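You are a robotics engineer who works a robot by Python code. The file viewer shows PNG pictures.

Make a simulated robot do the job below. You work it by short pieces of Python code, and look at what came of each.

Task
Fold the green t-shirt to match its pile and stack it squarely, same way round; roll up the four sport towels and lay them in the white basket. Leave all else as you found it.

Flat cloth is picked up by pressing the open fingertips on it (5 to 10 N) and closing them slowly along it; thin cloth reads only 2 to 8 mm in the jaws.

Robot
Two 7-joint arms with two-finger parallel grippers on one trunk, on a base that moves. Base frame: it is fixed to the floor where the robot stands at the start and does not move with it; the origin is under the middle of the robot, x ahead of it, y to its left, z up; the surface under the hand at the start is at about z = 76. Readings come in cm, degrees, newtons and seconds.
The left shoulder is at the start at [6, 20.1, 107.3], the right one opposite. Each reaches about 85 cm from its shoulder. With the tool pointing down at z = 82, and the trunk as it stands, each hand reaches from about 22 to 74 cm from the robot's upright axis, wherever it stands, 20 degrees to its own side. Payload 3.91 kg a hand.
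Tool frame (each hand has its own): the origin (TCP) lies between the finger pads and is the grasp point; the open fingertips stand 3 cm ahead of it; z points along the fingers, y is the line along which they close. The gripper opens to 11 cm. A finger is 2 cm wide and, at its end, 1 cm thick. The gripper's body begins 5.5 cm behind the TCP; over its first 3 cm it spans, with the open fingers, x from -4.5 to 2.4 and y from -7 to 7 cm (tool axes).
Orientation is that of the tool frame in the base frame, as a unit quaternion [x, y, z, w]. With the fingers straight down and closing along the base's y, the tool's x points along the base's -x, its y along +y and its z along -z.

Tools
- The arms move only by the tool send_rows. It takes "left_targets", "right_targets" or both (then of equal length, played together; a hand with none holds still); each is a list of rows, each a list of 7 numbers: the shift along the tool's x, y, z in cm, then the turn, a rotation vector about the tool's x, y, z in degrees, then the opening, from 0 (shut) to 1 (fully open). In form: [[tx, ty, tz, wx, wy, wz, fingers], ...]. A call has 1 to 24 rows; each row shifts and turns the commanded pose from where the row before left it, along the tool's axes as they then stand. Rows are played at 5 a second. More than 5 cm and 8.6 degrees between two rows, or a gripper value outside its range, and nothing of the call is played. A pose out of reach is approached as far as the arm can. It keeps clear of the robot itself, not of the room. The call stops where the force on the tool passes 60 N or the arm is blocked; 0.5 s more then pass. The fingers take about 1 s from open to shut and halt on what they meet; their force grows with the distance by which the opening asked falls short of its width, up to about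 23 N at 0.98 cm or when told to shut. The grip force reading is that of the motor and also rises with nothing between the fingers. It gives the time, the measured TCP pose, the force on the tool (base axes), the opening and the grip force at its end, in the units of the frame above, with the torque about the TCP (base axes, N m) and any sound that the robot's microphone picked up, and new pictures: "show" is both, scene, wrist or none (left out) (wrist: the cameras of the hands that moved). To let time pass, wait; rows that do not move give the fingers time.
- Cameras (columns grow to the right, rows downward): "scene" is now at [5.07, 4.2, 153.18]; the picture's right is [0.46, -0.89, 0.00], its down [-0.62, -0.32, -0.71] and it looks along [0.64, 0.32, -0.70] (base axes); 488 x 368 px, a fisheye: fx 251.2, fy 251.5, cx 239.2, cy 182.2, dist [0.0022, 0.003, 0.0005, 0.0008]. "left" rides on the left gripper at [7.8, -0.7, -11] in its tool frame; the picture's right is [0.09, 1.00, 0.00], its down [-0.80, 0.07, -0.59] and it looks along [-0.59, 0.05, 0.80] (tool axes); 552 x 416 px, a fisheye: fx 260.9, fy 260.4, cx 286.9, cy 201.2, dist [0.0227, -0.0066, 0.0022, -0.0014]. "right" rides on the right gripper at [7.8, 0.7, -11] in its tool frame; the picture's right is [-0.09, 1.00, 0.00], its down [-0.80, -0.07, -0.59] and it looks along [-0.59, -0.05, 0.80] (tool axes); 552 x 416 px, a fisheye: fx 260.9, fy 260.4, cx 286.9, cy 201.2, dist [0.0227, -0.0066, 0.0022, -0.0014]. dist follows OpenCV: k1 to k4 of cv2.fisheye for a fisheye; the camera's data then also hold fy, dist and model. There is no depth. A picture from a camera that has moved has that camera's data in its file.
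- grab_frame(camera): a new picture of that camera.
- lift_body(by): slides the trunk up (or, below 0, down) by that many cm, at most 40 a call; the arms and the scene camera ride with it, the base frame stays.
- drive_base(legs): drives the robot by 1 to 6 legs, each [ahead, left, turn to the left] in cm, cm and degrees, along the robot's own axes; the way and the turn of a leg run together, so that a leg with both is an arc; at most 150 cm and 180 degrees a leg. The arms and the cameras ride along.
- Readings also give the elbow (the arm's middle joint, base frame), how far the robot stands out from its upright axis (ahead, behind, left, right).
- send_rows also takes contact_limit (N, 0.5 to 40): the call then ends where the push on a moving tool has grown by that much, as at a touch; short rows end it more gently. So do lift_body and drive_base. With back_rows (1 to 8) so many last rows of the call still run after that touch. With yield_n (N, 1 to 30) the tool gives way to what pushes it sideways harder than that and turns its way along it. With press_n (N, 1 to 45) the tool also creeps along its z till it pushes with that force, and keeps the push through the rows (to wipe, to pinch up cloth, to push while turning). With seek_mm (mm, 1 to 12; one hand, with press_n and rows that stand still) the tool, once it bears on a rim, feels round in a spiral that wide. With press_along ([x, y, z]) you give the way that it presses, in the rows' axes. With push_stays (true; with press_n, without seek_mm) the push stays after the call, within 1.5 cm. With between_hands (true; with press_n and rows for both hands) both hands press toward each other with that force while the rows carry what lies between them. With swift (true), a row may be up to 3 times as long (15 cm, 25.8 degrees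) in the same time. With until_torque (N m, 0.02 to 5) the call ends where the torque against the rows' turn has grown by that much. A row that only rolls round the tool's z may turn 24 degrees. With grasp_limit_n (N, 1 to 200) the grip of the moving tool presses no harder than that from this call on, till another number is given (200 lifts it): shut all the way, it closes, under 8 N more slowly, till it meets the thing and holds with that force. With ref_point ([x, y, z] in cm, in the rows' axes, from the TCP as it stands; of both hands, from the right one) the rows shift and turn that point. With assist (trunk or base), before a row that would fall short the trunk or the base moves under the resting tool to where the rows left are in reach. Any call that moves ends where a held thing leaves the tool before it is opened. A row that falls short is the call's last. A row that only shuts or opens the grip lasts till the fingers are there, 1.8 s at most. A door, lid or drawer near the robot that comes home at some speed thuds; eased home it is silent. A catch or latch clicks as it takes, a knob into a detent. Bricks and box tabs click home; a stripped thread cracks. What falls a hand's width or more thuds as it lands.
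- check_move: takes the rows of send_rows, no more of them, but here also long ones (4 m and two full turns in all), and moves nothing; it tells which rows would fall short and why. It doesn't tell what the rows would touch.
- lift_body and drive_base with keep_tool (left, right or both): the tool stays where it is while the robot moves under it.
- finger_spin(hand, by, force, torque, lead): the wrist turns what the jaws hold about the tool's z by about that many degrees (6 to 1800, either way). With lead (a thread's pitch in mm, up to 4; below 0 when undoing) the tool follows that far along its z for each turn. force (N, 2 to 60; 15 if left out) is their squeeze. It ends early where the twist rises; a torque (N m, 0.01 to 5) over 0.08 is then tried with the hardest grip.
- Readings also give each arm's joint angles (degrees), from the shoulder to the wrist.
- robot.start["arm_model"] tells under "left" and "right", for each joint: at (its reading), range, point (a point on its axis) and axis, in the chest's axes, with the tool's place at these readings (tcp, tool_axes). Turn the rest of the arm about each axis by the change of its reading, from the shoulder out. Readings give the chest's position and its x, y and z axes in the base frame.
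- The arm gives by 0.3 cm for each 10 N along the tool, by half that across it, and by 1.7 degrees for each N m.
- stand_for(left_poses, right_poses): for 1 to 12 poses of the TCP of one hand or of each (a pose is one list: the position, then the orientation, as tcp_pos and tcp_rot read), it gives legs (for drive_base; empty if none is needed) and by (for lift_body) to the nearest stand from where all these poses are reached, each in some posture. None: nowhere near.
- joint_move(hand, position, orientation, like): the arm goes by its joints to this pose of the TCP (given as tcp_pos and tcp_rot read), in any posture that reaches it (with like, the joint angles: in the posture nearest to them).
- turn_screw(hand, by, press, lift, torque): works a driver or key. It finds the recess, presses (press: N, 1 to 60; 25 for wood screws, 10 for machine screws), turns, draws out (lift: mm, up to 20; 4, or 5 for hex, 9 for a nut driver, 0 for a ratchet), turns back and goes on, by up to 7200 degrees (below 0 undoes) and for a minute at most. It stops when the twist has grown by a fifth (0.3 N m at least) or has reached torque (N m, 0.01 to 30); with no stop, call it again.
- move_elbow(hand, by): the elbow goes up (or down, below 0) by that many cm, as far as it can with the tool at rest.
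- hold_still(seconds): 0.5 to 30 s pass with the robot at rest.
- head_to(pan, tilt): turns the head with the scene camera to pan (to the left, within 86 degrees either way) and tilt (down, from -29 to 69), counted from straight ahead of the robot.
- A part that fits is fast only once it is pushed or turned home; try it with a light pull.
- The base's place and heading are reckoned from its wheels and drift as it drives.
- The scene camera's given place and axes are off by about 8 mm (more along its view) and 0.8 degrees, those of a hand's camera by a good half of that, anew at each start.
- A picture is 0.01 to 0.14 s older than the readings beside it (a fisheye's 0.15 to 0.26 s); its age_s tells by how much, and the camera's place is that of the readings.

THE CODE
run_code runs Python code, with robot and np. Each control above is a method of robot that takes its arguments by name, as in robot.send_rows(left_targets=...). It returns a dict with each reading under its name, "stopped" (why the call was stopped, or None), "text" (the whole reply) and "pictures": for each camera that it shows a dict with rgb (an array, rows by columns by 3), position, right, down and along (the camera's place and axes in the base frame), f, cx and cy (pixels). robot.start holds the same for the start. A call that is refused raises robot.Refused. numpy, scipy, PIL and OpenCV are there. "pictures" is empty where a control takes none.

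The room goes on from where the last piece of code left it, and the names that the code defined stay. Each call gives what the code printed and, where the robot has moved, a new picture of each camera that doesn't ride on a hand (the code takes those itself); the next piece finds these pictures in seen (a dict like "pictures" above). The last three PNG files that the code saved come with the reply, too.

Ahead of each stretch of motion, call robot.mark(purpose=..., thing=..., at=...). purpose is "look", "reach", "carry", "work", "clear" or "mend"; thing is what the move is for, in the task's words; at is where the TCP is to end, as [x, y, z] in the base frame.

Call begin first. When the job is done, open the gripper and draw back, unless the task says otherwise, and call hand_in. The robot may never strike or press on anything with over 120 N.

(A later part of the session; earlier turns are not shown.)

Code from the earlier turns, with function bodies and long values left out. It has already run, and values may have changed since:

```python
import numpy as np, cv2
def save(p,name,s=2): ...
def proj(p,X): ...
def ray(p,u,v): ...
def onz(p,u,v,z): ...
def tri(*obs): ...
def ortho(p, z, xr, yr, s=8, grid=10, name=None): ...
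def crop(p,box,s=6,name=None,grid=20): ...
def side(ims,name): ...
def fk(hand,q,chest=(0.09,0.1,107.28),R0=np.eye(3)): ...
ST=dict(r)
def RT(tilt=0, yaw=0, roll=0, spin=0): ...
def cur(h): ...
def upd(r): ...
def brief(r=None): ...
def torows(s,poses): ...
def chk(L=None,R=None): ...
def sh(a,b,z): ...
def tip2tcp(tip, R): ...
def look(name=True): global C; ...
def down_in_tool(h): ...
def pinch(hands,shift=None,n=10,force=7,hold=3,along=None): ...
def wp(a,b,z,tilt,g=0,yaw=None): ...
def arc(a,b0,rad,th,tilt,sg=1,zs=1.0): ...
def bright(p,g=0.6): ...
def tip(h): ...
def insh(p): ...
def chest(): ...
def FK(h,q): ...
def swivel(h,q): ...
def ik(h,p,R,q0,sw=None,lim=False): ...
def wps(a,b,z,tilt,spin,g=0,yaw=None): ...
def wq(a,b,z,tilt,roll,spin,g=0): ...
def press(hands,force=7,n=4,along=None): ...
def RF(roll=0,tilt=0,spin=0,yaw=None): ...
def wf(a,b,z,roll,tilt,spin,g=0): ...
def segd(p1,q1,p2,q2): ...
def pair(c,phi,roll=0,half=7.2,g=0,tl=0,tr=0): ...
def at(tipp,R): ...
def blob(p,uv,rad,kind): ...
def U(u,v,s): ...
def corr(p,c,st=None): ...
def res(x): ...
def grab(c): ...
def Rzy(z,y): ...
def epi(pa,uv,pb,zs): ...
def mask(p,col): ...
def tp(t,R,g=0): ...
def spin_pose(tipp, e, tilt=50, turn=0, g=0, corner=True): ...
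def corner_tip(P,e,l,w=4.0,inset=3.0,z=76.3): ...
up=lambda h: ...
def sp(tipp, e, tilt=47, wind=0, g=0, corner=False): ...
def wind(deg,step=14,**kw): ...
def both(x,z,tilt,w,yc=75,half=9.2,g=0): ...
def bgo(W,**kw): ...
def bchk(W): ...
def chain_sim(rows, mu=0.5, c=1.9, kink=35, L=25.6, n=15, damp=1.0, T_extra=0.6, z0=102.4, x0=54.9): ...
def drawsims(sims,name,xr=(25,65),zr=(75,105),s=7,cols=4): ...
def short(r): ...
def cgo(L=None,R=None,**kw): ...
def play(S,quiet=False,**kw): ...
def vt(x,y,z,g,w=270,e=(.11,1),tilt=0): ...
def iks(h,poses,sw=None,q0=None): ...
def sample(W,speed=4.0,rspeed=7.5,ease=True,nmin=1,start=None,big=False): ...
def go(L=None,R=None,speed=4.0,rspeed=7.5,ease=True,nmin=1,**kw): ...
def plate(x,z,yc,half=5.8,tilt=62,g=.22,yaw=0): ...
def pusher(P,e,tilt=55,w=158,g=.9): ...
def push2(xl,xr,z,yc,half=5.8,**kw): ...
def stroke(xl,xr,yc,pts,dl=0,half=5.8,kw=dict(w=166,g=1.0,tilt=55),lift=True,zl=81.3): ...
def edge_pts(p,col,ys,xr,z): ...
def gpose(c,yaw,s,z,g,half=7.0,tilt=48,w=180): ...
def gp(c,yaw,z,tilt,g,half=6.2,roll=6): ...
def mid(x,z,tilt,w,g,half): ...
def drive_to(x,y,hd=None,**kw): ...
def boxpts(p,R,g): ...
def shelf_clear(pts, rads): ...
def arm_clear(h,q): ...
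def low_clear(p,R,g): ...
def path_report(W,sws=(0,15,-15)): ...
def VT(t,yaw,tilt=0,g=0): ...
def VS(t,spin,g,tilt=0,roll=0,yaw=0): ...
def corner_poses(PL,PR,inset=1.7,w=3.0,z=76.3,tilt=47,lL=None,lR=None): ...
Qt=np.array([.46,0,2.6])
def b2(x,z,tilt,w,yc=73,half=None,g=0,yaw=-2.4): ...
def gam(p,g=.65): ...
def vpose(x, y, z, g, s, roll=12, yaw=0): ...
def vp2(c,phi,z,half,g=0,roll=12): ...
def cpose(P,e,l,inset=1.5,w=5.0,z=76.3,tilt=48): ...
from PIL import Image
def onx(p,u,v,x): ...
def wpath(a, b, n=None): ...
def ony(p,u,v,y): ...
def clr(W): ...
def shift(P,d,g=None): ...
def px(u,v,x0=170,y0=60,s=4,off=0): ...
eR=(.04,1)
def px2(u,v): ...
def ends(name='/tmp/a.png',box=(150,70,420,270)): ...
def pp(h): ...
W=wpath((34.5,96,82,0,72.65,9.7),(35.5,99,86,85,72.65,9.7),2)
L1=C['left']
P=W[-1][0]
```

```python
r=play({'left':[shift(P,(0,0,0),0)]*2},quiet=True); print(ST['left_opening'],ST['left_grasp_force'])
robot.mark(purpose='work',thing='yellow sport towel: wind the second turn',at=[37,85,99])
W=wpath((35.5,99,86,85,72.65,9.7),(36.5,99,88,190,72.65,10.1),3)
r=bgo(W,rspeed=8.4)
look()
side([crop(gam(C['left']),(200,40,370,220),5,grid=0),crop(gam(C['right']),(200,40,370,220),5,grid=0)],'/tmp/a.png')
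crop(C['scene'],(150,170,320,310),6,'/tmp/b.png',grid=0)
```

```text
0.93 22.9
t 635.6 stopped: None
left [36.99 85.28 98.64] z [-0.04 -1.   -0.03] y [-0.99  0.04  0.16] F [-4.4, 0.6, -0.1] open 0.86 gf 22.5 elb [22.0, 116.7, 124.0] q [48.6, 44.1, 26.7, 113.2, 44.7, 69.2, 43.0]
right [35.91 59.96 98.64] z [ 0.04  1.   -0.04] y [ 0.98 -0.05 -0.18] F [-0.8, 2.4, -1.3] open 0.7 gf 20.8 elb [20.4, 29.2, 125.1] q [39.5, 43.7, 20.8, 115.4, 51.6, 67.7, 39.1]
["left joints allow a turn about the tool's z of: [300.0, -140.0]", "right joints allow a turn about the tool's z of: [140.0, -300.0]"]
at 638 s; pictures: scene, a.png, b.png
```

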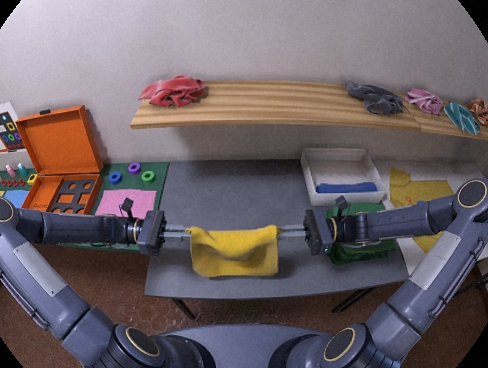

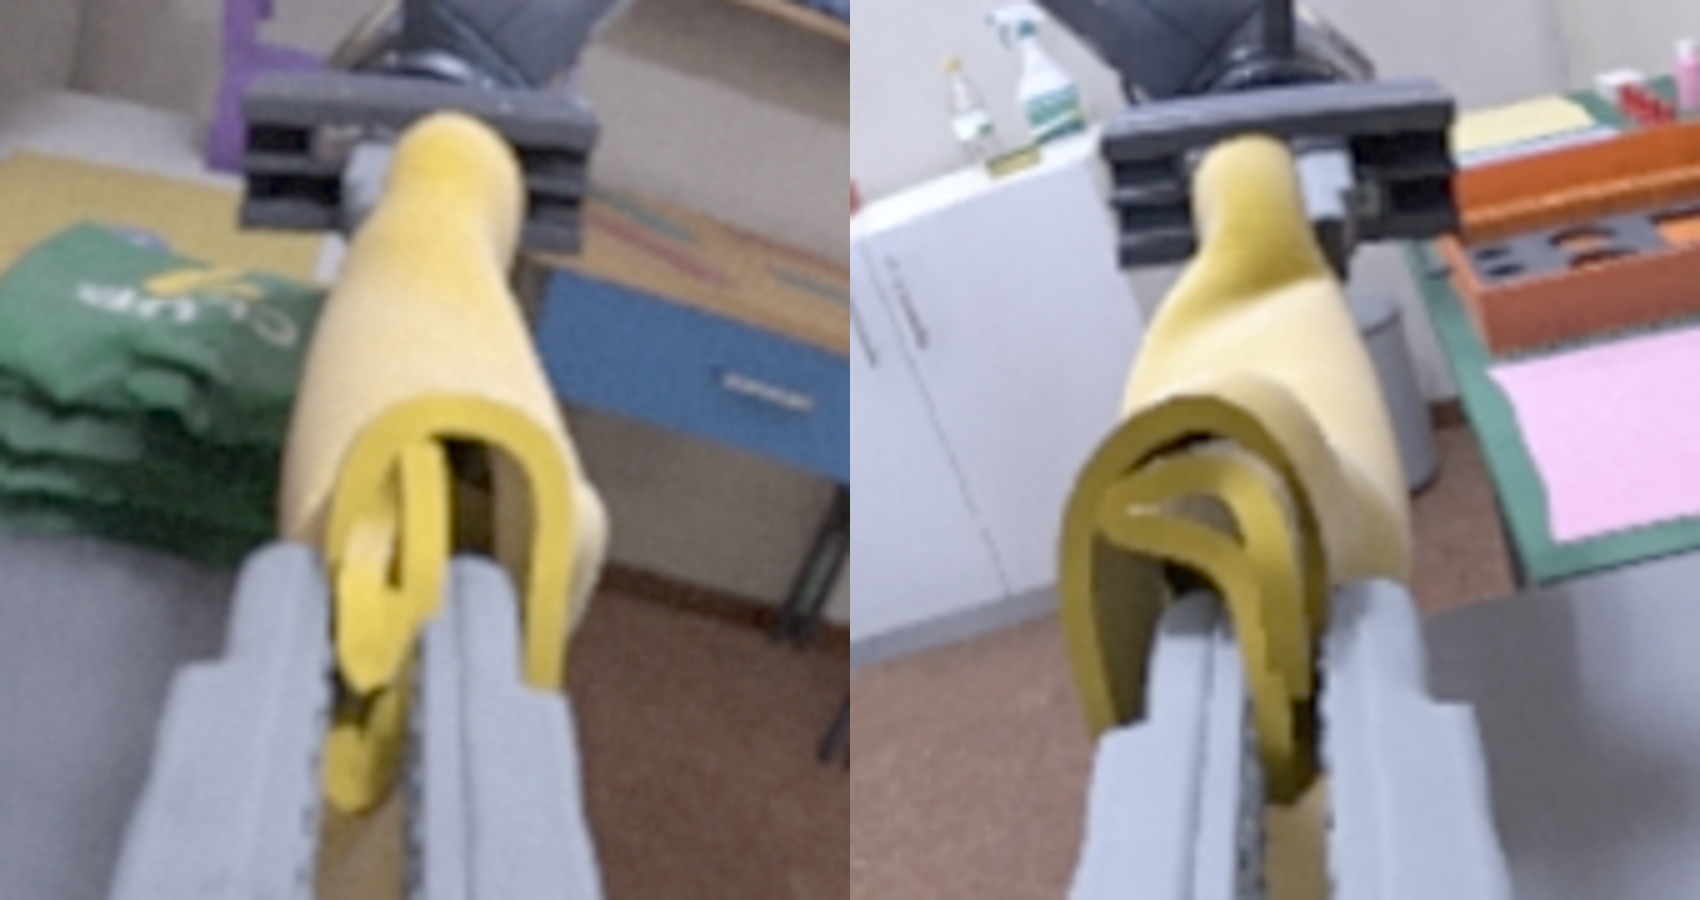

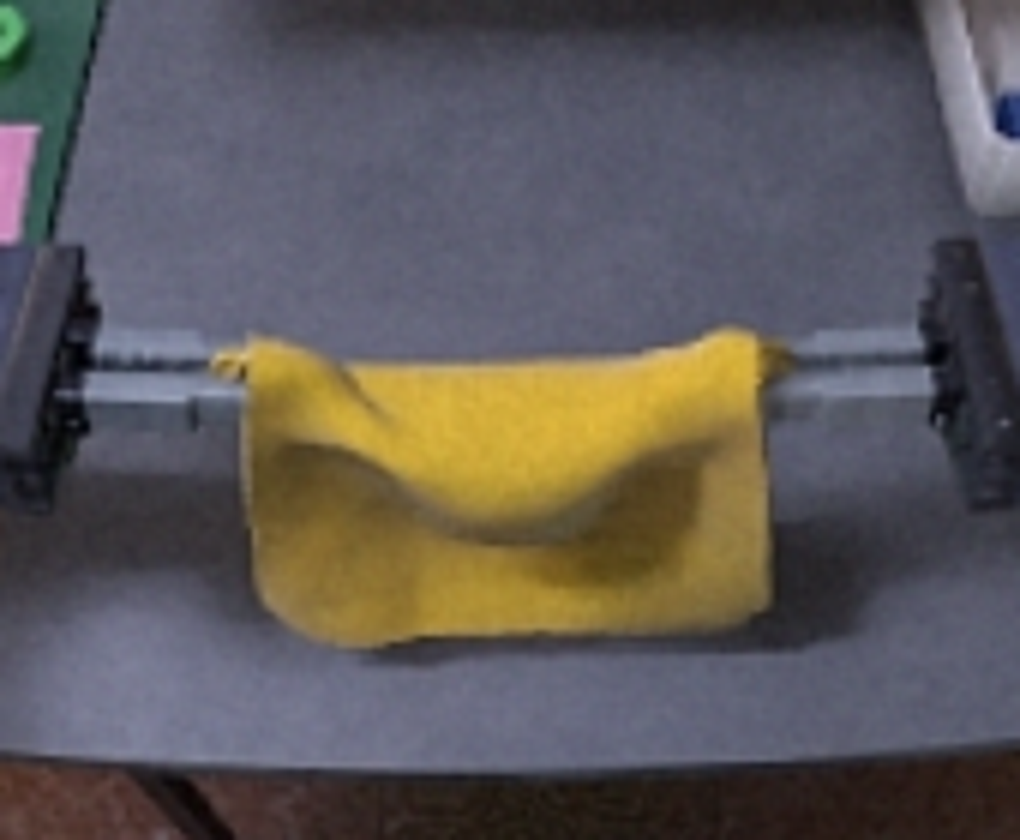

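```python
HALF=10.1
W=wpath((36.5,99,88,190,72.65,10.1),(48,97,86,312,72.65,10.1),3)
r=bgo(W,rspeed=8.4)
look()
side([Image.fromarray(gam(C['left'])['rgb']).resize((828,624),Image.LANCZOS),Image.fromarray(gam(C['right'])['rgb']).resize((828,624),Image.LANCZOS)],'/tmp/a.png')
crop(C['scene'],(150,140,320,280),6,'/tmp/b.png',grid=0)
```

```text
t 643.0 stopped: None
left [48.18 85.31 97.37] z [-0.04 -1.   -0.07] y [ 0.67 -0.08  0.74] F [-4.1, 1.7, 0.1] open 0.86 gf 23.2 elb [29.91, 109.1, 123.6] q [24.7, 50.7, 4.4, 89.7, 56.1, 81.9, 169.8]
right [47.17 60.   97.48] z [ 0.04  1.   -0.07] y [-0.67 -0.02 -0.74] F [-0.6, 1.3, -1.3] open 0.7 gf 21.0 elb [27.9, 36.5, 124.4] q [17.6, 51.4, 1.2, 92.1, 61.7, 79.4, 167.8]
["left joints allow a turn about the tool's z of: [360.0, 0.0]", "right joints allow a turn about the tool's z of: [0.0, -360.0]"]
at 645 s; pictures: scene, a.png, b.png
```

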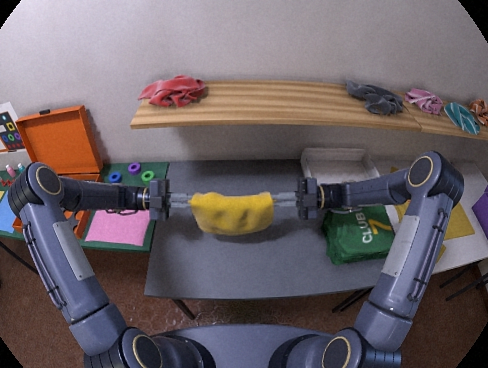

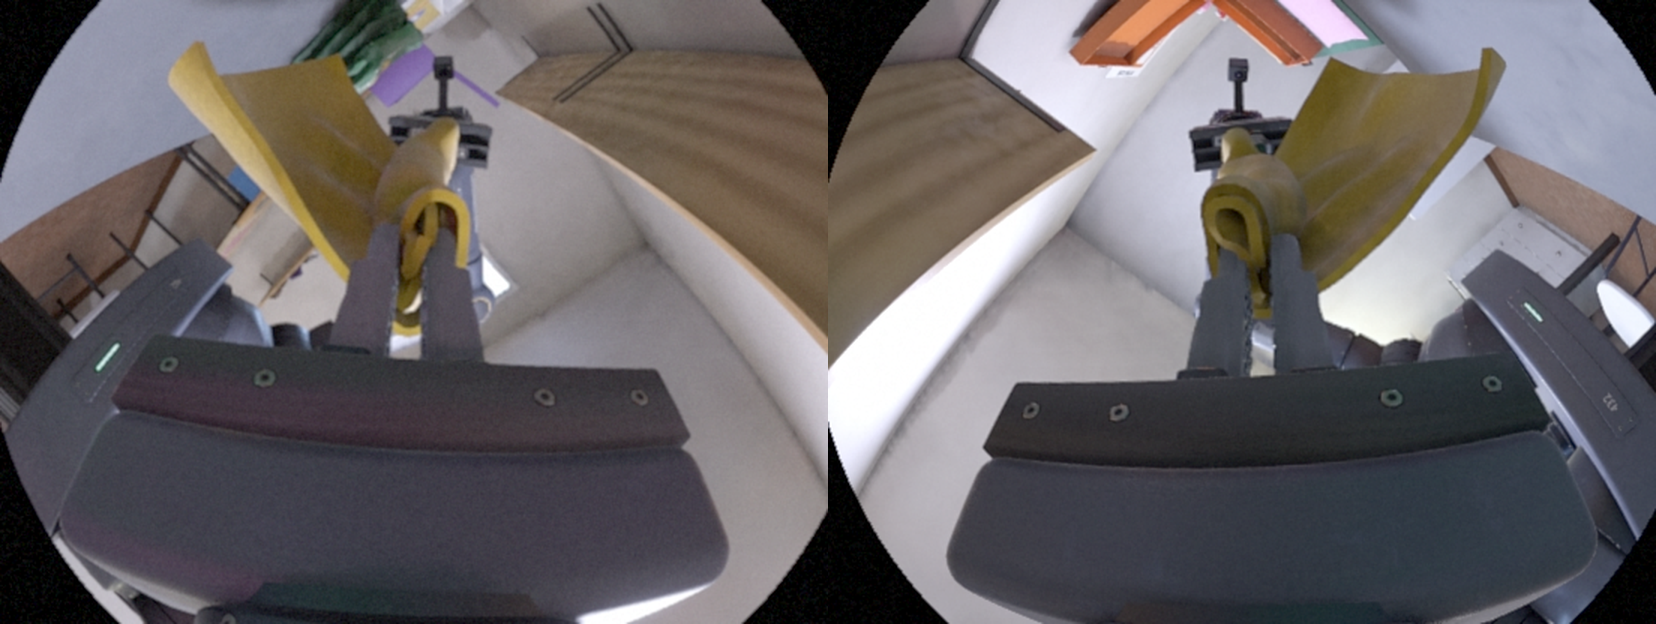

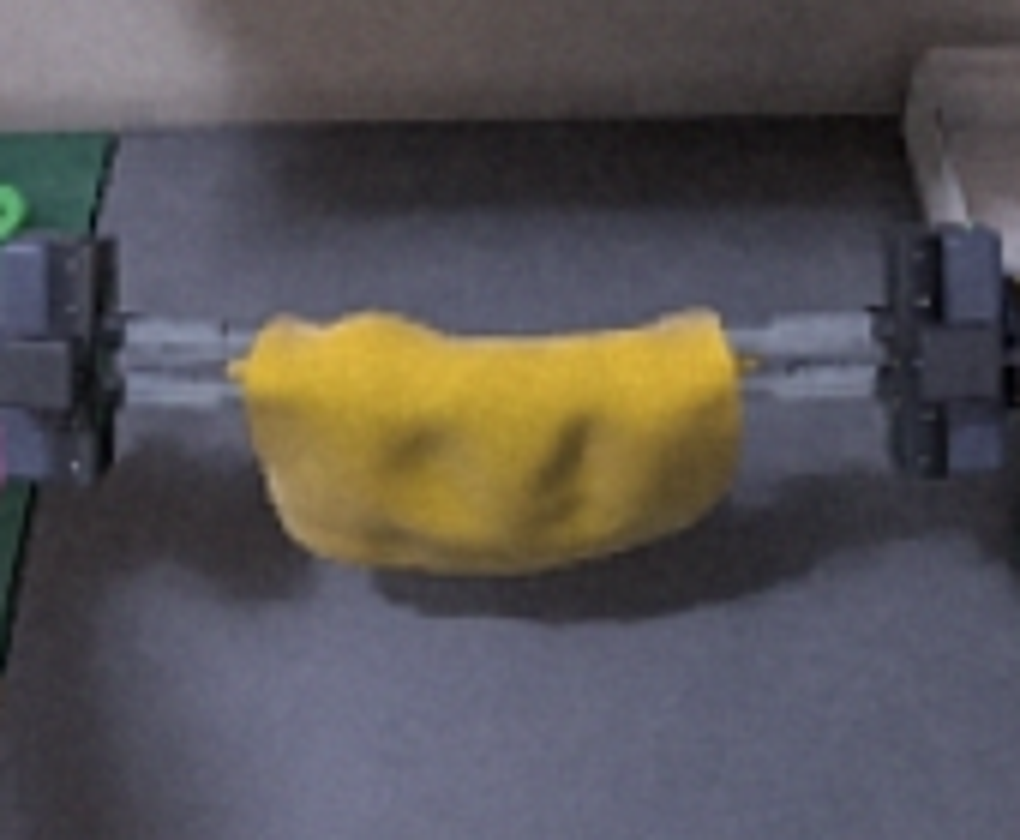

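```python
L_,R_,S_=C['left'],C['right'],C['scene']
print('left corner',tri((L_,200/1.5,43/1.5),(R_,(1333-828)/1.5,58/1.5)))
print('right corner',tri((L_,340/1.5,57/1.5),(R_,(1488-828)/1.5,48/1.5)))
for uv in [(230,235.5),(250,233),(210,234)]:
    print([onz(S_,*uv,z).round(1) for z in (82,84)])
X=ony(L_,270/1.5,68/1.5,72); print(X.round(1),proj(S_,X)); X=ony(R_,(1420-828)/1.5,73/1.5,72); print(X.round(1),proj(S_,X))
```

```text
left corner (array([48.85, 83.83, 85.57]), [0.08685417380826707, 0.08685417380826724])
right corner (array([47.46, 61.44, 85.12]), [0.27451279521092437, 0.27451279521091343])
[array([45. , 73.9, 82. ]), array([43.8, 73.9, 84. ])]
[array([45.6, 67.5, 82. ]), array([44.4, 67.7, 84. ])]
[array([45.8, 80.3, 82. ]), array([44.6, 80.1, 84. ])]
[45.7 72.  84.5] [235.81 229.19]
[45.8 72.  84.3] [235.81 229.38]
at 645 s; pictures: none, as the robot has not moved
```

```python
rows=[(47,93.3,84,315,10.1),(44.2,89.4,79,319,10.1),(40.8,85.9,73,324,10.15),(37.6,83.0,66,330,10.2),(35.0,80.8,60,336,10.3),(33.4,79.3,54,341,10.35),(32.8,78.5,50,345,10.4)]
B=[b2(x,z,t,w,72.65,h) for x,z,t,w,h in rows]
clr(B[-3:]); r=bchk(B); assert r['text'].startswith('every row')
robot.mark(purpose='work',thing='yellow sport towel: lay the roll on its tail',at=np.round(B[-1][0][0],1).tolist())
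r=play({'left':[b[0] for b in B],'right':[b[1] for b in B]},swift=True)
look()
ends()
ortho(C['scene'],78,(22,54),(52,94),24,5,'/tmp/b.png')
```

```text
[77.9, 77.9] [29.1, 29.0]
[77.9, 77.9] [30.7, 30.6]
[78.1, 78.1] [31.3, 31.2]
every row is in reach
t 647.1 stopped: None
left [33.13 84.82 80.67] z [-0.03 -0.77 -0.64] y [ 0.96 -0.21  0.2 ] F [-2.2, 1.6, 0.1] open 0.86 gf 23.2 elb [31.3, 105.5, 124.6] q [16.2, 51.4, -10.7, 120.5, 62.2, 41.3, 171.9]
right [32.14 60.51 80.53] z [ 0.03  0.77 -0.64] y [-0.97 -0.13 -0.2 ] F [1.0, 0.7, 2.7] open 0.74 gf 22.0 elb [29.6, 39.4, 124.4] q [10.9, 53.6, -10.9, 121.4, 69.6, 40.2, 168.8]
["left joints allow a turn about the tool's z of: [360.0, 0.0]", "right joints allow a turn about the tool's z of: [0.0, -360.0]"]
at 648 s; pictures: scene, a.png, b.png
```

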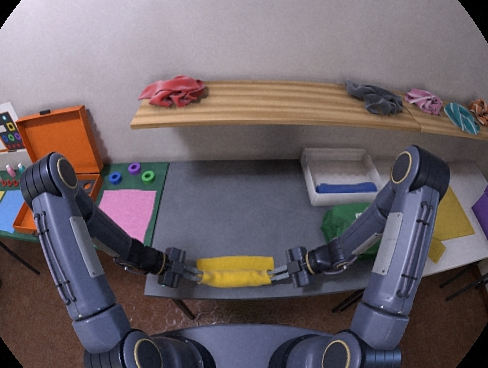

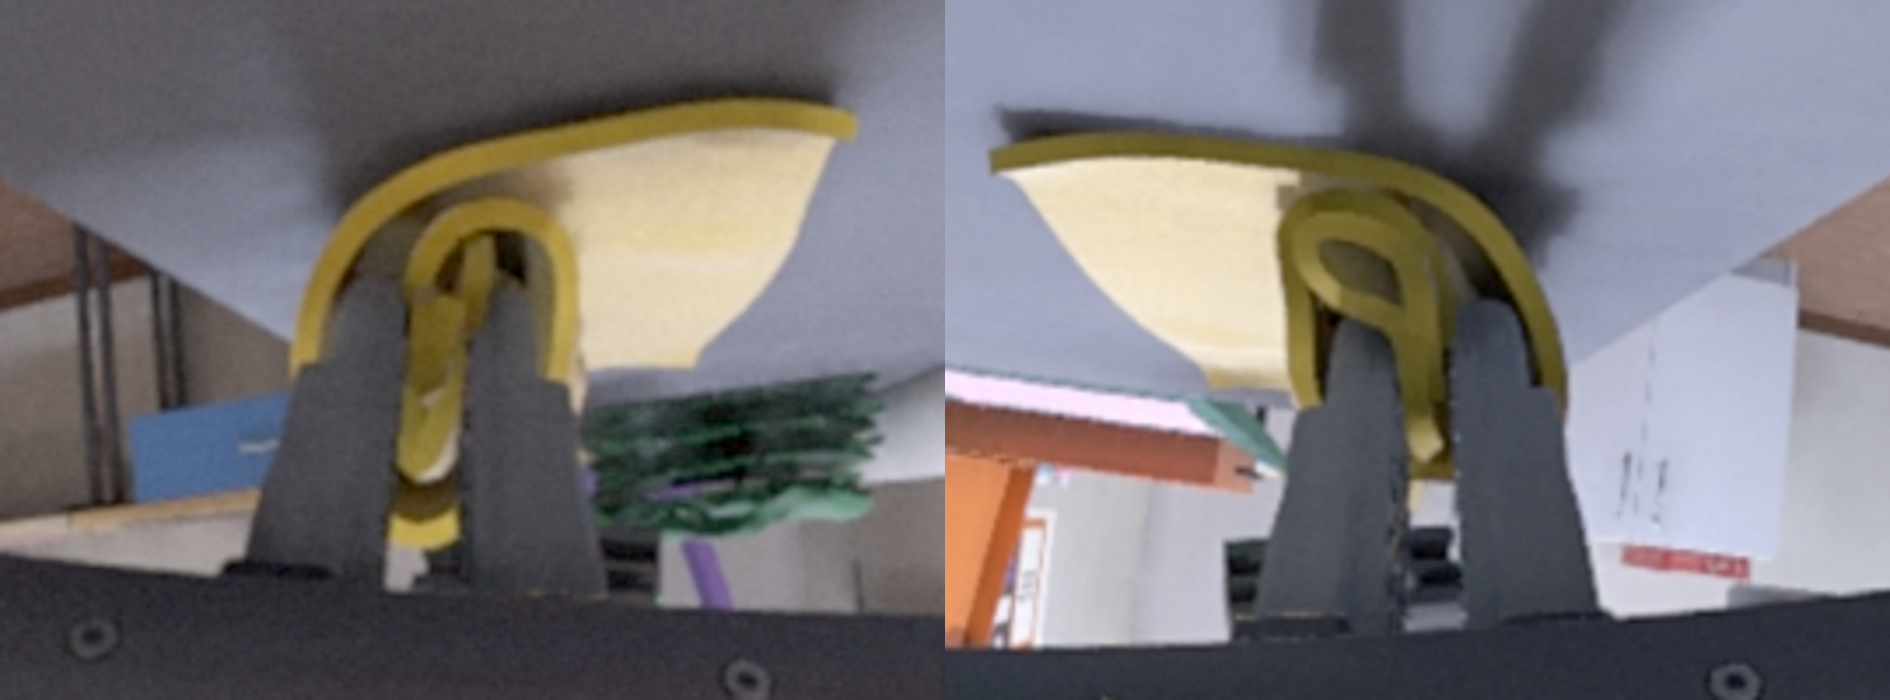

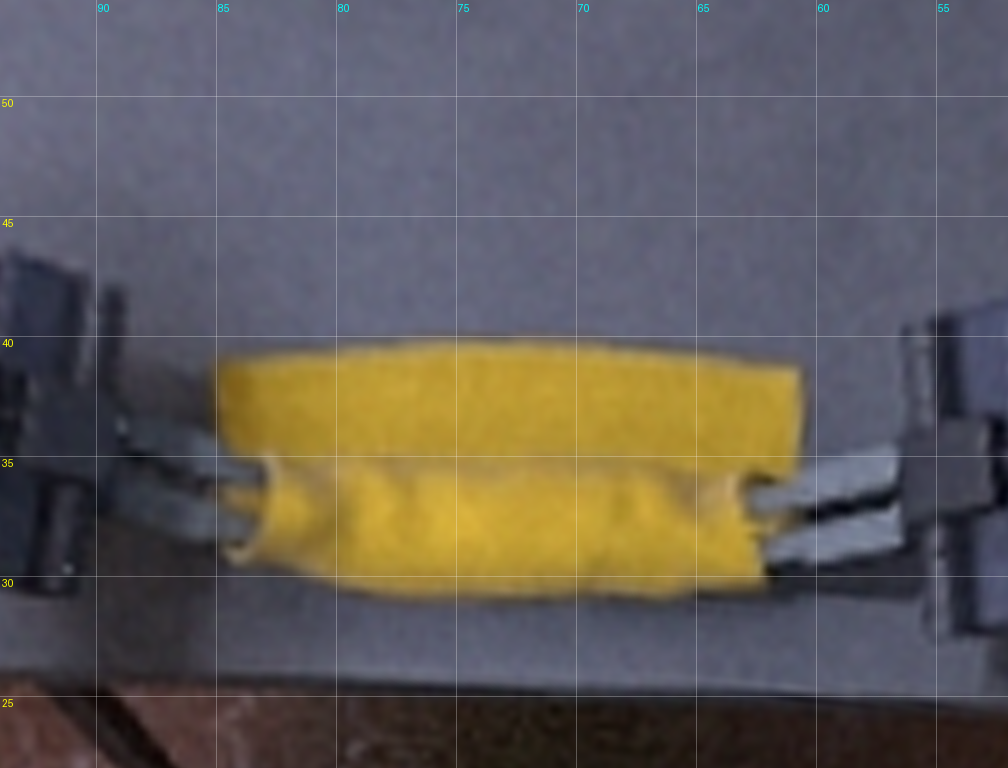

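```python
Lp,Rp=B[-1]
robot.mark(purpose='work',thing='yellow sport towel: change the right grip for the last half turn',at=[32,55,83])
def out_rows(P,s,g0=.14):
    return [shift(P,(0,0,0),g0),shift(P,(0,0,0),g0),shift(P,(s*.03,s*.8,0.05),g0),shift(P,(s*.08,s*2,.2),g0),shift(P,(s*.14,s*3.4,.6),g0),shift(P,(s*.2,s*4.8,1.4),.2),shift(P,(s*.2,s*5.6,2.4),.3)]
r=play({'right':out_rows(Rp,-1)})
look()
ends()
ortho(C['scene'],78,(22,54),(52,94),24,5,'/tmp/b.png')
```

```text
t 650.0 stopped: None
left [33.14 84.86 80.64] z [-0.03 -0.77 -0.64] y [ 0.96 -0.21  0.2 ] F [-2.6, 1.6, 0.1] open 0.86 gf 22.6 elb [31.3, 105.6, 124.5] q [16.3, 51.4, -10.7, 120.4, 62.1, 41.5, 171.9]
right [32.   54.97 82.91] z [ 0.03  0.76 -0.64] y [-0.97 -0.12 -0.2 ] F [0.4, 0.6, -0.5] open 3.33 gf 0.0 elb [28.0, 40.3, 127.2] q [7.7, 48.3, -23.8, 120.1, 62.3, 51.7, 172.4]
["right joints allow a turn about the tool's z of: [0.0, -360.0]"]
at 650 s; pictures: scene, a.png, b.png
```

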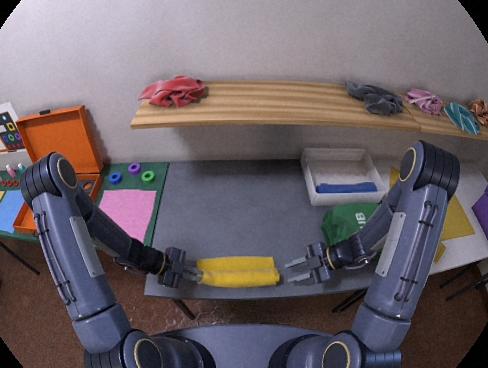

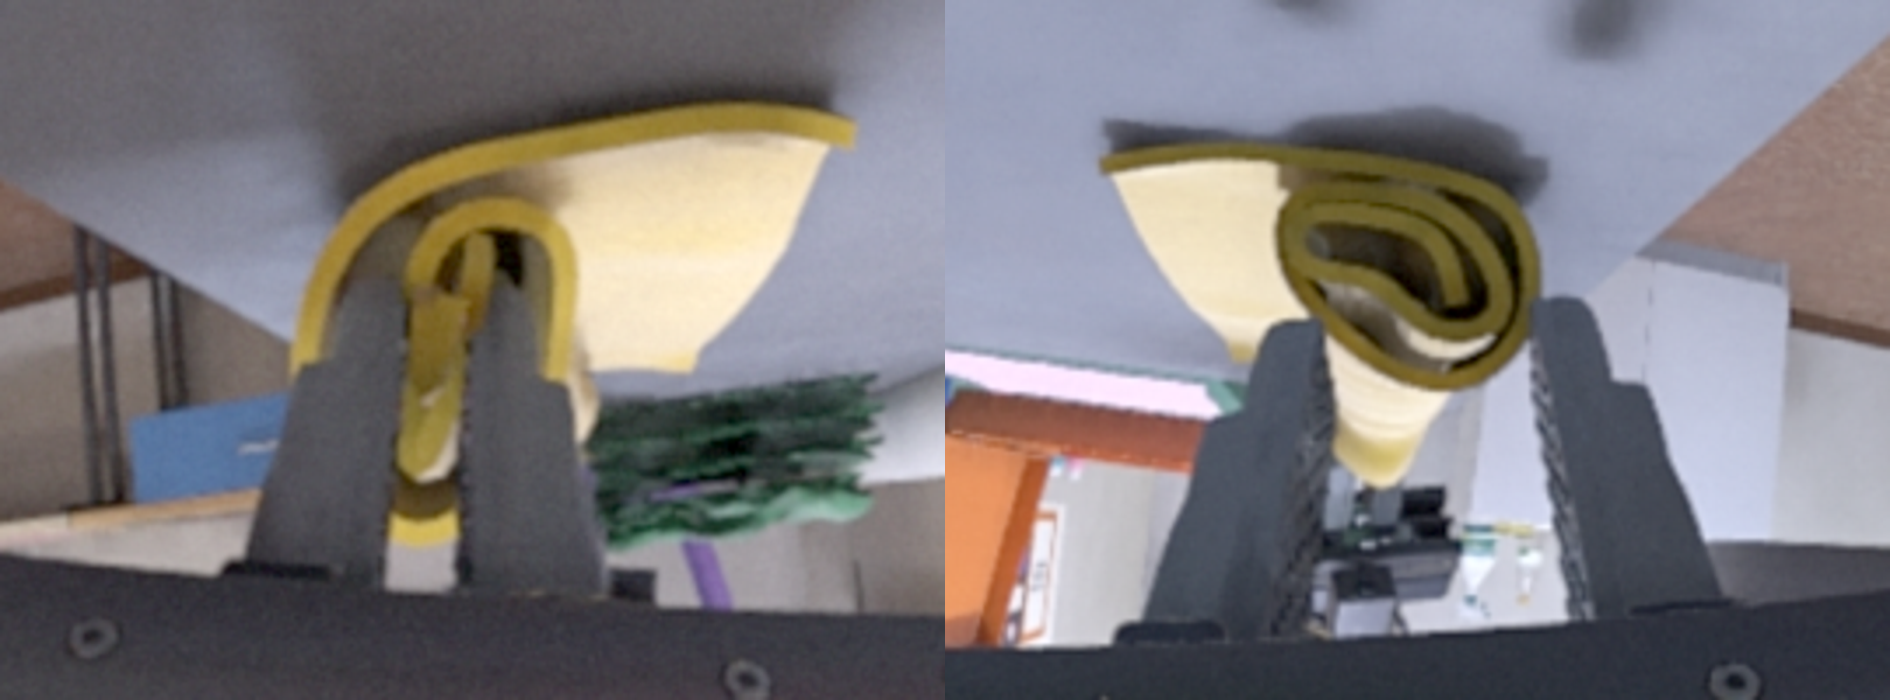

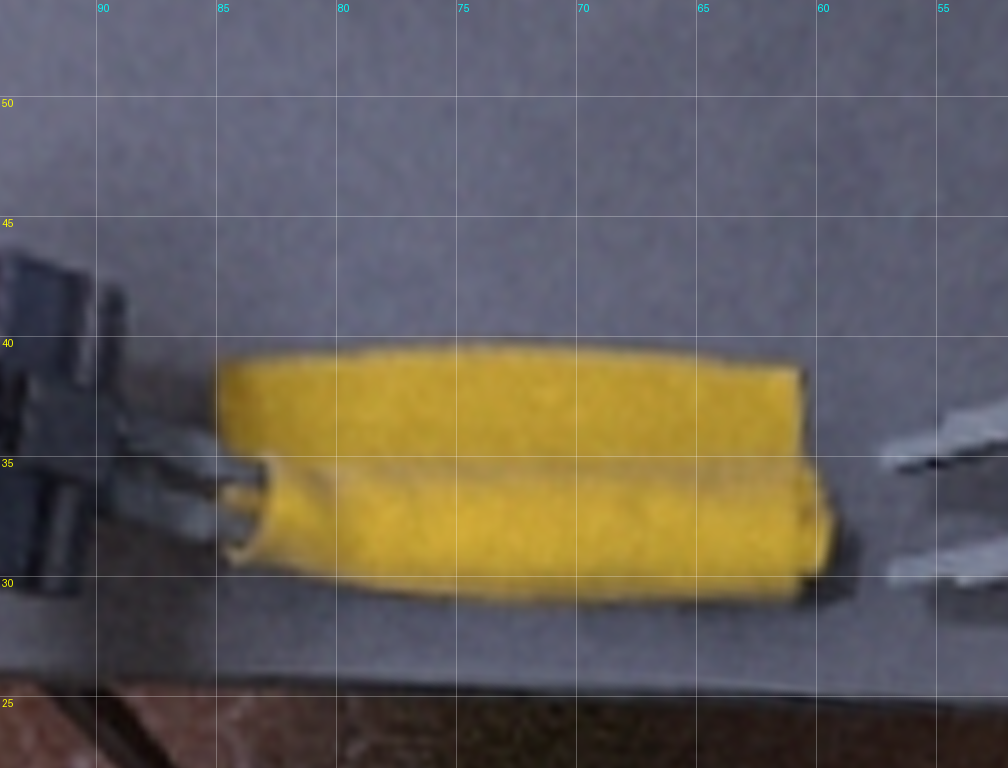

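```python
print(robot.start['arm_model']['left']['range'],robot.start['arm_model']['right']['range'])
def fp(c,yaw,zc,tilt,g,dl=0.5,side=0.0,half=6.2,roll=6):
    # upright grip about the roll's centre (c,zc); tips dl past the centre; side = offset toward the front finger
    t=np.radians(tilt); a=np.radians(yaw); f=np.array([np.cos(a),np.sin(a)])
    dx=dl*np.sin(t)+side*np.cos(t); dz=-dl*np.cos(t)+side*np.sin(t)
    return gp(np.array(c)+dx*f,yaw,zc+dz,tilt,g,half,roll)
for t,x in ((30,32.6),(0,33.8),(-40,35.5)):
    w=fp((x,72.6),-1.5,78.5,t,.3)
    for i,h in enumerate(('left','right')):
        try: print(t,h,iks(h,*w[i][:2]))
        except Exception as e: print(e)
```

```text
[[-129.0, 129.0], [-84.0, 118.0], [-147.0, 147.0], [2.0, 152.0], [-164.0, 164.0], [-115.0, 115.0], [-172.0, 172.0]] [[-129.0, 129.0], [-84.0, 118.0], [-147.0, 147.0], [2.0, 152.0], [-164.0, 164.0], [-115.0, 115.0], [-172.0, 172.0]]
cannot unpack non-iterable numpy.float64 object
cannot unpack non-iterable numpy.float64 object
cannot unpack non-iterable numpy.float64 object
cannot unpack non-iterable numpy.float64 object
cannot unpack non-iterable numpy.float64 object
cannot unpack non-iterable numpy.float64 object
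at 650 s; pictures: none, as the robot has not moved
```

```python
c0=(32.7,72.5)
seq=[fp(c0,-1.5,84,30,.65),fp(c0,-1.5,78.6,30,.65),fp((33.9,72.5),-1.5,79.2,0,.25),fp((35.3,72.5),-1.5,78.8,-35,.25),fp((35.8,72.5),-1.5,78.7,-45,.25)]
Rs=[w[1] for w in seq]
print('direct'); chk(None,Rs)
pre=[sp((32,57.5,83),eR,45,260,.4),sp((32,58,84),eR,38,170,.5),sp((32,60,85),eR,28,80,.6)]
print('unwound'); chk(None,pre+Rs)
for nm,P_ in (('direct',Rs),('unw',pre+Rs)):
    for sw in (0,20,40):
        Q=iks('right',P_,sw); print(nm,sw,Q[-1].round(0),Q[:,4:].min(0).round(0),Q[:,4:].max(0).round(0))
```

```text
direct
every row is in reach
unwound
every row is in reach
direct 0 [-22.  74. -20.  77. 196. -79.  97.] [ 78. -79.  91.] [203.  45. 165.]
direct 20 [-10.  72.  -0.  77. 358.  77. -70.] [ 62.  18. -70.] [358.  77. 176.]
direct 40 [  2.  74.  19.  77. 341.  80. -57.] [ 15.   0. -57.] [341.  80. 218.]
unw 0 [ -22.   74.  -20.   77.  196.  -79. -263.] [  55.  -79. -269.] [207.  52. 165.]
unw 20 [-10.  72.  -0.  77.  -2.  77. -70.] [-144.   10.  -70.] [ 43.  77. 180.]
unw 40 [  2.  74.  19.  77. -19.  80. -57.] [-136.   23.  -57.] [  9.  80. 210.]
at 650 s; pictures: scene
```

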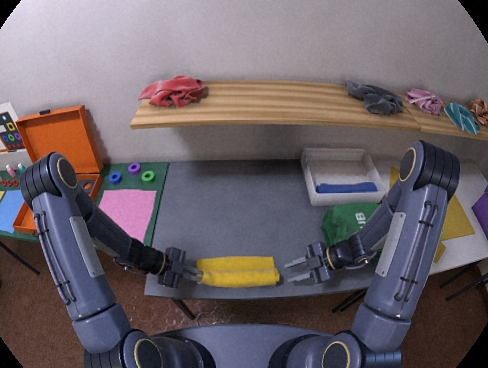

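```python
c0=(32.55,72.8); YW=-1.0
up=fp(c0,YW,78.7,30,.65,dl=-5,side=.6)[1]; dn=fp(c0,YW,78.7,30,.65,dl=.2,side=.6)[1]; cl=fp(c0,YW,78.7,30,.28,dl=.2,side=0)[1]
pre=[sp((32,57.3,82.5),eR,46,260,.4),sp((31.6,57.8,84),eR,38,170,.5),sp((31,60.5,85),eR,26,80,.6)]
robot.mark(purpose='reach',thing='yellow sport towel roll',at=np.round(dn[0],1).tolist())
print([round(float(boxpts(*w)[:,2].min()),1) for w in pre+[up,dn]])
r=cgo(None,pre+[up],rspeed=20,speed=4)
look()
side([crop(gam(C['left']),(150,70,420,270),3,grid=0),crop(gam(C['right']),(120,40,460,280),3,grid=0)],'/tmp/a.png')
```

```text
[82.9, 87.2, 89.4, 86.9, 82.4]
t 655.3 stopped: None
left [33.13 84.93 80.63] z [-0.03 -0.77 -0.64] y [ 0.96 -0.21  0.2 ] F [-2.5, 1.8, 0.4] open 0.86 gf 22.9 elb [31.3, 105.5, 124.5] q [16.2, 51.4, -10.8, 120.4, 62.0, 41.5, 172.0]
right [28.87 66.43 85.92] z [ 0.5   0.1  -0.86] y [-0.87  0.01 -0.5 ] F [0.8, 1.3, 0.8] open 7.04 gf 0.0 elb [9.1, 75.5, 131.2] q [-81.3, 64.6, -45.5, 145.2, -18.8, -28.7, -21.8]
["right joints allow a turn about the tool's z of: [50.0, -60.0]"]
at 655 s; pictures: scene, a.png
```

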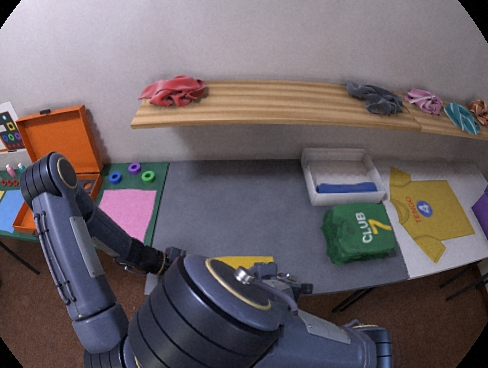

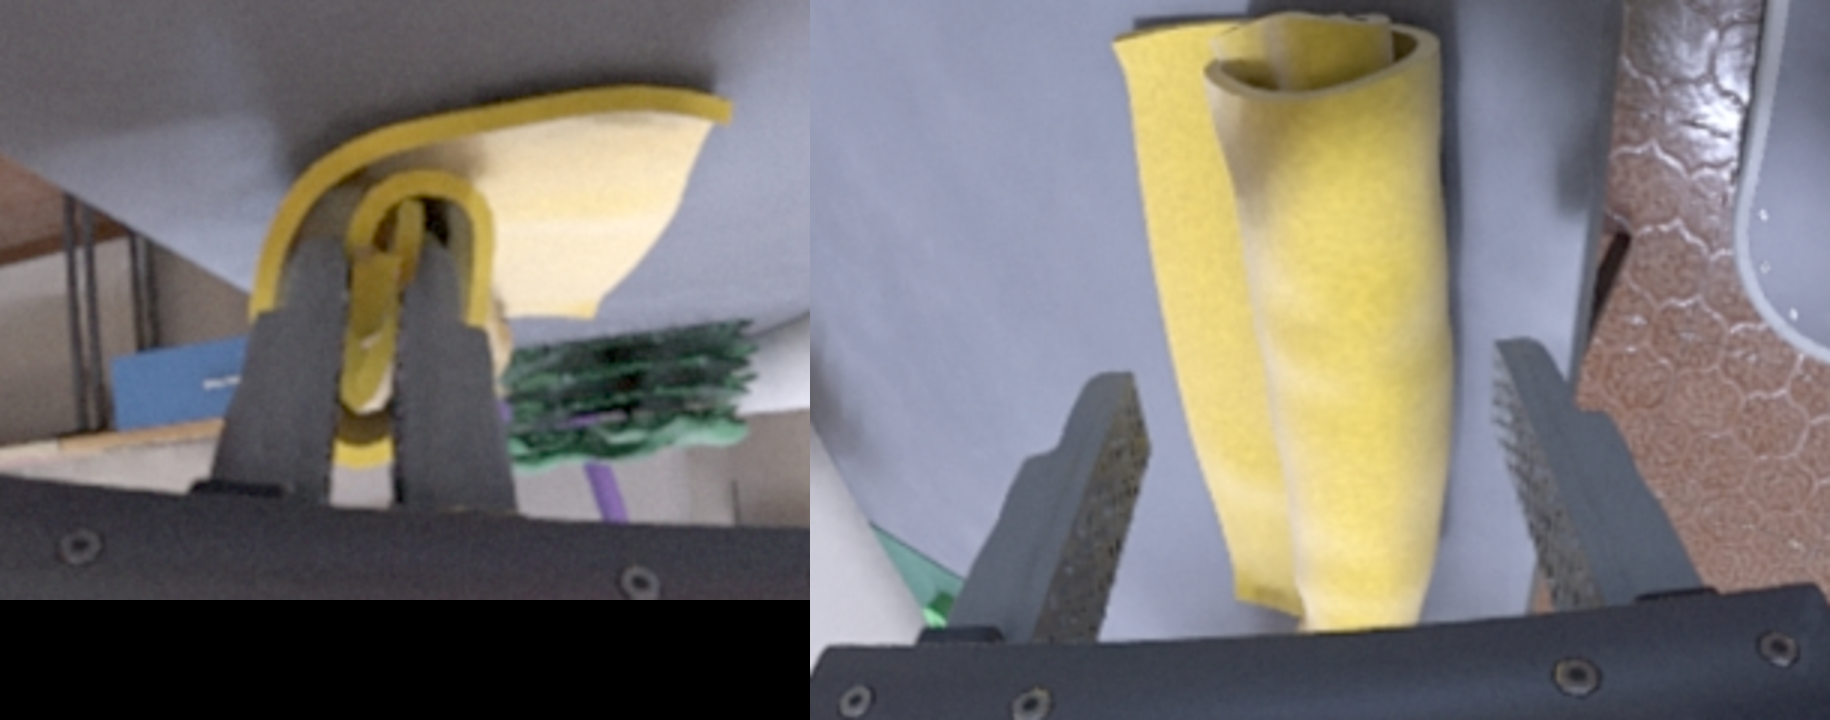

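```python
q=np.array(ST['right_joint angles'],float); p,R,g=cur('right'); s0=swivel('right',q); print(s0)
for sw in np.arange(round(s0),61,10):
    q,e=ik('right',p,R,q,sw); t,T,a,b=FK('right',q); print(sw,q.round(0),round(e,2),np.round(a[3],0) if hasattr(a,'__len__') else a)
```

```text
-28.235739296795273
-28 [-81.  64. -45. 145. -18. -28. -22.] 0.0 [  9.  75. 131.]
-18 [-73.  58. -37. 145.  -2. -27. -43.] 0.0 [ 13.  72. 133.]
-8 [-64.  54. -28. 145.  16. -28. -65.] 0.0 [ 16.  68. 134.]
2 [-53.  50. -17. 145.  30. -32. -83.] 0.0 [ 20.  64. 135.]
12 [-42.  48.  -5. 145.  40. -37. -97.] 0.0 [ 23.  60. 134.]
22 [ -30.   48.    7.  145.   46.  -44. -108.] 0.0 [ 26.  55. 133.]
32 [ -18.   50.   19.  145.   50.  -52. -117.] 0.0 [ 28.  51. 130.]
42 [  -7.   54.   29.  145.   53.  -59. -124.] 0.0 [ 31.  48. 127.]
52 [   2.   59.   39.  145.   54.  -67. -131.] 0.0 [ 32.  44. 123.]
at 655 s; pictures: none, as the robot has not moved
```

```python
def simq(h,poses,q0,sws):
    q=np.array(q0,float); S=sample({h:poses[1:]},speed=4,rspeed=7,ease=False,start={h:poses[0]})[h]; out=[]
    for k,(p,R,g) in enumerate(S):
        sw=np.interp(k/max(len(S)-1,1),np.linspace(0,1,len(sws)),sws)
        q,e=ik(h,p,R,q,sw); out.append(q)
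    return np.array(out)
q30=np.array([-18,50,19,145,50,-52,-117.])
path=[up,dn,fp((38,72.8),YW,82,0,.25)[1],fp((44,72.8),YW,80,-45,.25)[1]]
for sws in ((32,32),(32,0),(10,-10),(-28,-28),(-28,0)):
    q0=ik('right',*up[:2],q30 if sws[0]>0 else ST['right_joint angles'],sws[0])[0]
    Q=simq('right',path,q0,sws); print(sws); print(Q[::3].round(0))
```

```text
(32, 32)
[[ -15.   59.   13.  140.   41.  -53. -114.]
 [  -7.   50.   17.  125.   84.  -29. -163.]
 [  -5.   52.   16.  105.  142.  -42. -221.]
 [  -5.   63.   14.   81.  160.  -67. -239.]
 [  -5.   81.   12.   51.  167.  -95. -245.]]
(32, 0)
[[ -15.   59.   13.  140.   41.  -53. -114.]
 [ -16.   48.    7.  125.   86.  -22. -161.]
 [ -21.   51.   -4.  105.  166.  -36. -240.]
 [ -21.   63.  -13.   81.  185.  -65. -256.]
 [ -18.   82.  -20.   51.  195.  -96. -259.]]
(10, -10)
[[ -39.   58.   -9.  140.   29.  -41.  -89.]
 [ -38.   50.  -17.  125.   92.   -5. -160.]
 [ -36.   54.  -24.  105.  193.  -35. -262.]
 [ -30.   66.  -27.   81.  198.  -67. -266.]
 [ -22.   84.  -29.   51.  203.  -97. -264.]]
(-28, -28)
[[ -73.   73.  -41.  140.  -12.  -34.  -28.]
 [ -65.   66.  -50.  125.  -85.  -26.   30.]
 [ -55.   67.  -52.  105. -129.  -48.   68.]
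 [ -42.   75.  -49.   81. -140.  -74.   80.]
 [ -27.   88.  -46.   51. -142. -101.   89.]]
(-28, 0)
[[ -73.   73.  -41.  140.  -12.  -34.  -28.]
 [ -61.   61.  -44.  125.  -87.  -19.   29.]
 [ -47.   59.  -39.  105. -145.  -40.   80.]
 [ -31.   67.  -29.   81. -160.  -67.   93.]
 [ -18.   82.  -20.   51. -165.  -96.  101.]]
at 655 s; pictures: none, as the robot has not moved
```

```python
qc=np.array(ST['right_joint angles'],float)
up0=fp(c0,YW,78.7,5,.65,dl=-7,side=0)[1]
for sw in (20,35,50):
    qn,e=ik('right',*up0[:2],np.array([0,50,10,125,-70,35,-10.]),sw); print(sw,qn.round(0),round(e,2))
    for s in np.linspace(0,1,6):
        t,T,a,b=FK('right',qc+(qn-qc)*s); print('   ',(t+3*T[:,2]).round(1),T[:,2].round(2),np.round(a[3],0))
print(tip('left'),cur('left')[0])
```

```text
20 [-24.  37.   4. 128. -44.  24. -24.] 0.0
    [30.3 66.6 83.3] [ 0.5   0.1  -0.86] [  9.  75. 131.]
    [27.7 67.  80.7] [ 0.31  0.08 -0.95] [ 14.  71. 133.]
    [26.3 67.9 80.1] [ 0.17  0.1  -0.98] [ 19.  66. 134.]
    [26.6 68.6 81. ] [ 0.09  0.11 -0.99] [ 21.  61. 135.]
    [28.6 68.3 82.9] [ 0.06  0.12 -0.99] [ 22.  55. 135.]
    [31.8 66.6 85.7] [ 0.09  0.1  -0.99] [ 22.  50. 135.]
35 [ -4.  40.  27. 128. -64.  36.  -8.] 0.0
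    [30.3 66.6 83.3] [ 0.5   0.1  -0.86] [  9.  75. 131.]
    [24.9 66.8 79. ] [ 0.21  0.07 -0.97] [ 16.  71. 132.]
    [21.8 68.1 78.2] [ 0.01  0.09 -1.  ] [ 22.  65. 133.]
    [22.1 69.3 79.6] [-0.08  0.12 -0.99] [ 25.  58. 133.]
    [25.8 69.1 82.1] [-0.04  0.13 -0.99] [ 26.  50. 132.]
    [31.8 66.6 85.7] [ 0.09  0.1  -0.99] [ 25.  44. 132.]
50 [ 11.  48.  46. 128. -75.  49.  -1.] 0.0
    [30.3 66.6 83.3] [ 0.5   0.1  -0.86] [  9.  75. 131.]
    [22.4 66.  77.6] [ 0.12  0.04 -0.99] [ 18.  71. 132.]
    [17.6 67.4 76.8] [-0.13  0.04 -0.99] [ 25.  64. 131.]
    [17.9 69.1 78.5] [-0.22  0.07 -0.97] [ 29.  56. 130.]
    [23.1 69.5 81.3] [-0.13  0.11 -0.99] [ 29.  47. 128.]
    [31.8 66.6 85.7] [ 0.09  0.1  -0.99] [ 27.  39. 127.]
[33.29 83.17 78.05] [33.13 84.93 80.63]
at 655 s; pictures: none, as the robot has not moved
```

```python
robot.mark(purpose='mend',thing='right elbow back out, over the yellow towel roll',at=[32,66,90])
mid=fp((35,72.8),YW,78.7,24,.65,dl=-11,side=0)[1]
r=cgo(None,[mid],speed=4)
qc=np.array(ST['right_joint angles'],float)
up0=fp(c0,YW,78.7,5,.65,dl=-9,side=0)[1]
qn,e=ik('right',*up0[:2],np.array([0,50,10,125,-70,35,-10.]),30); print(qn.round(0),round(e,2))
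for s in np.linspace(0,1,6):
    t,T,a,b=FK('right',qc+(qn-qc)*s); print('   ',(t+3*T[:,2]).round(1),T[:,2].round(2),np.round(a[3],0))
```

```text
t 656.3 stopped: None
left [33.14 84.92 80.63] z [-0.03 -0.77 -0.64] y [ 0.96 -0.21  0.2 ] F [-2.4, 1.7, 0.5] open 0.86 gf 23.0 elb [31.3, 105.5, 124.5] q [16.2, 51.4, -10.8, 120.4, 62.0, 41.5, 172.0]
right [29.22 66.3  91.44] z [ 0.41  0.1  -0.91] y [-0.91  0.02 -0.41] F [0.6, 1.2, 0.7] open 7.04 gf 0.0 elb [8.7, 63.0, 138.9] q [-77.2, 39.8, -44.9, 142.4, -31.3, -4.1, -23.3]
["right joints allow a turn about the tool's z of: [310.0, -110.0]"]
[-10.  35.  22. 127. -53.  34. -16.] 0.0
    [30.4 66.5 88.7] [ 0.41  0.1  -0.91] [  9.  63. 139.]
    [28.8 66.4 86.4] [ 0.27  0.07 -0.96] [ 13.  61. 138.]
    [27.9 66.7 85.2] [ 0.16  0.07 -0.98] [ 17.  57. 138.]
    [28.1 67.1 85.1] [ 0.1   0.07 -0.99] [ 20.  54. 137.]
    [29.3 67.2 86. ] [ 0.07  0.09 -0.99] [ 22.  49. 136.]
    [31.7 66.6 87.7] [ 0.09  0.1  -0.99] [ 22.  45. 134.]
at 656 s; pictures: scene
```

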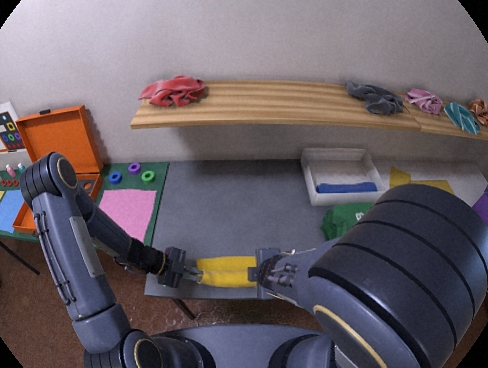

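```python
up0=fp(c0,YW,78.7,5,.65,dl=-6,side=0)[1]
robot.mark(purpose='reach',thing='yellow sport towel roll',at=[32.3,66.3,81])
r=cgo(None,[fp((33.5,72.8),YW,78.7,14,.65,dl=-9.5)[1],up0],speed=2.5,rspeed=5)
look()
side([crop(gam(C['left']),(150,70,420,270),3,grid=0),crop(gam(C['right']),(120,40,460,280),3,grid=0)],'/tmp/a.png')
```

```text
t 658.5 stopped: None
left [33.14 84.9  80.64] z [-0.03 -0.77 -0.64] y [ 0.96 -0.21  0.2 ] F [-2.4, 1.9, 0.4] open 0.86 gf 22.8 elb [31.3, 105.6, 124.6] q [16.2, 51.3, -10.8, 120.4, 62.0, 41.5, 172.0]
right [31.67 66.27 87.71] z [ 0.09  0.1  -0.99] y [-1.    0.02 -0.09] F [0.6, 0.7, 0.4] open 7.04 gf 0.0 elb [20.9, 53.8, 136.2] q [-34.8, 38.6, -10.1, 127.7, -28.2, 18.0, -38.9]
["right joints allow a turn about the tool's z of: [300.0, -170.0]"]
at 658 s; pictures: scene, a.png
```

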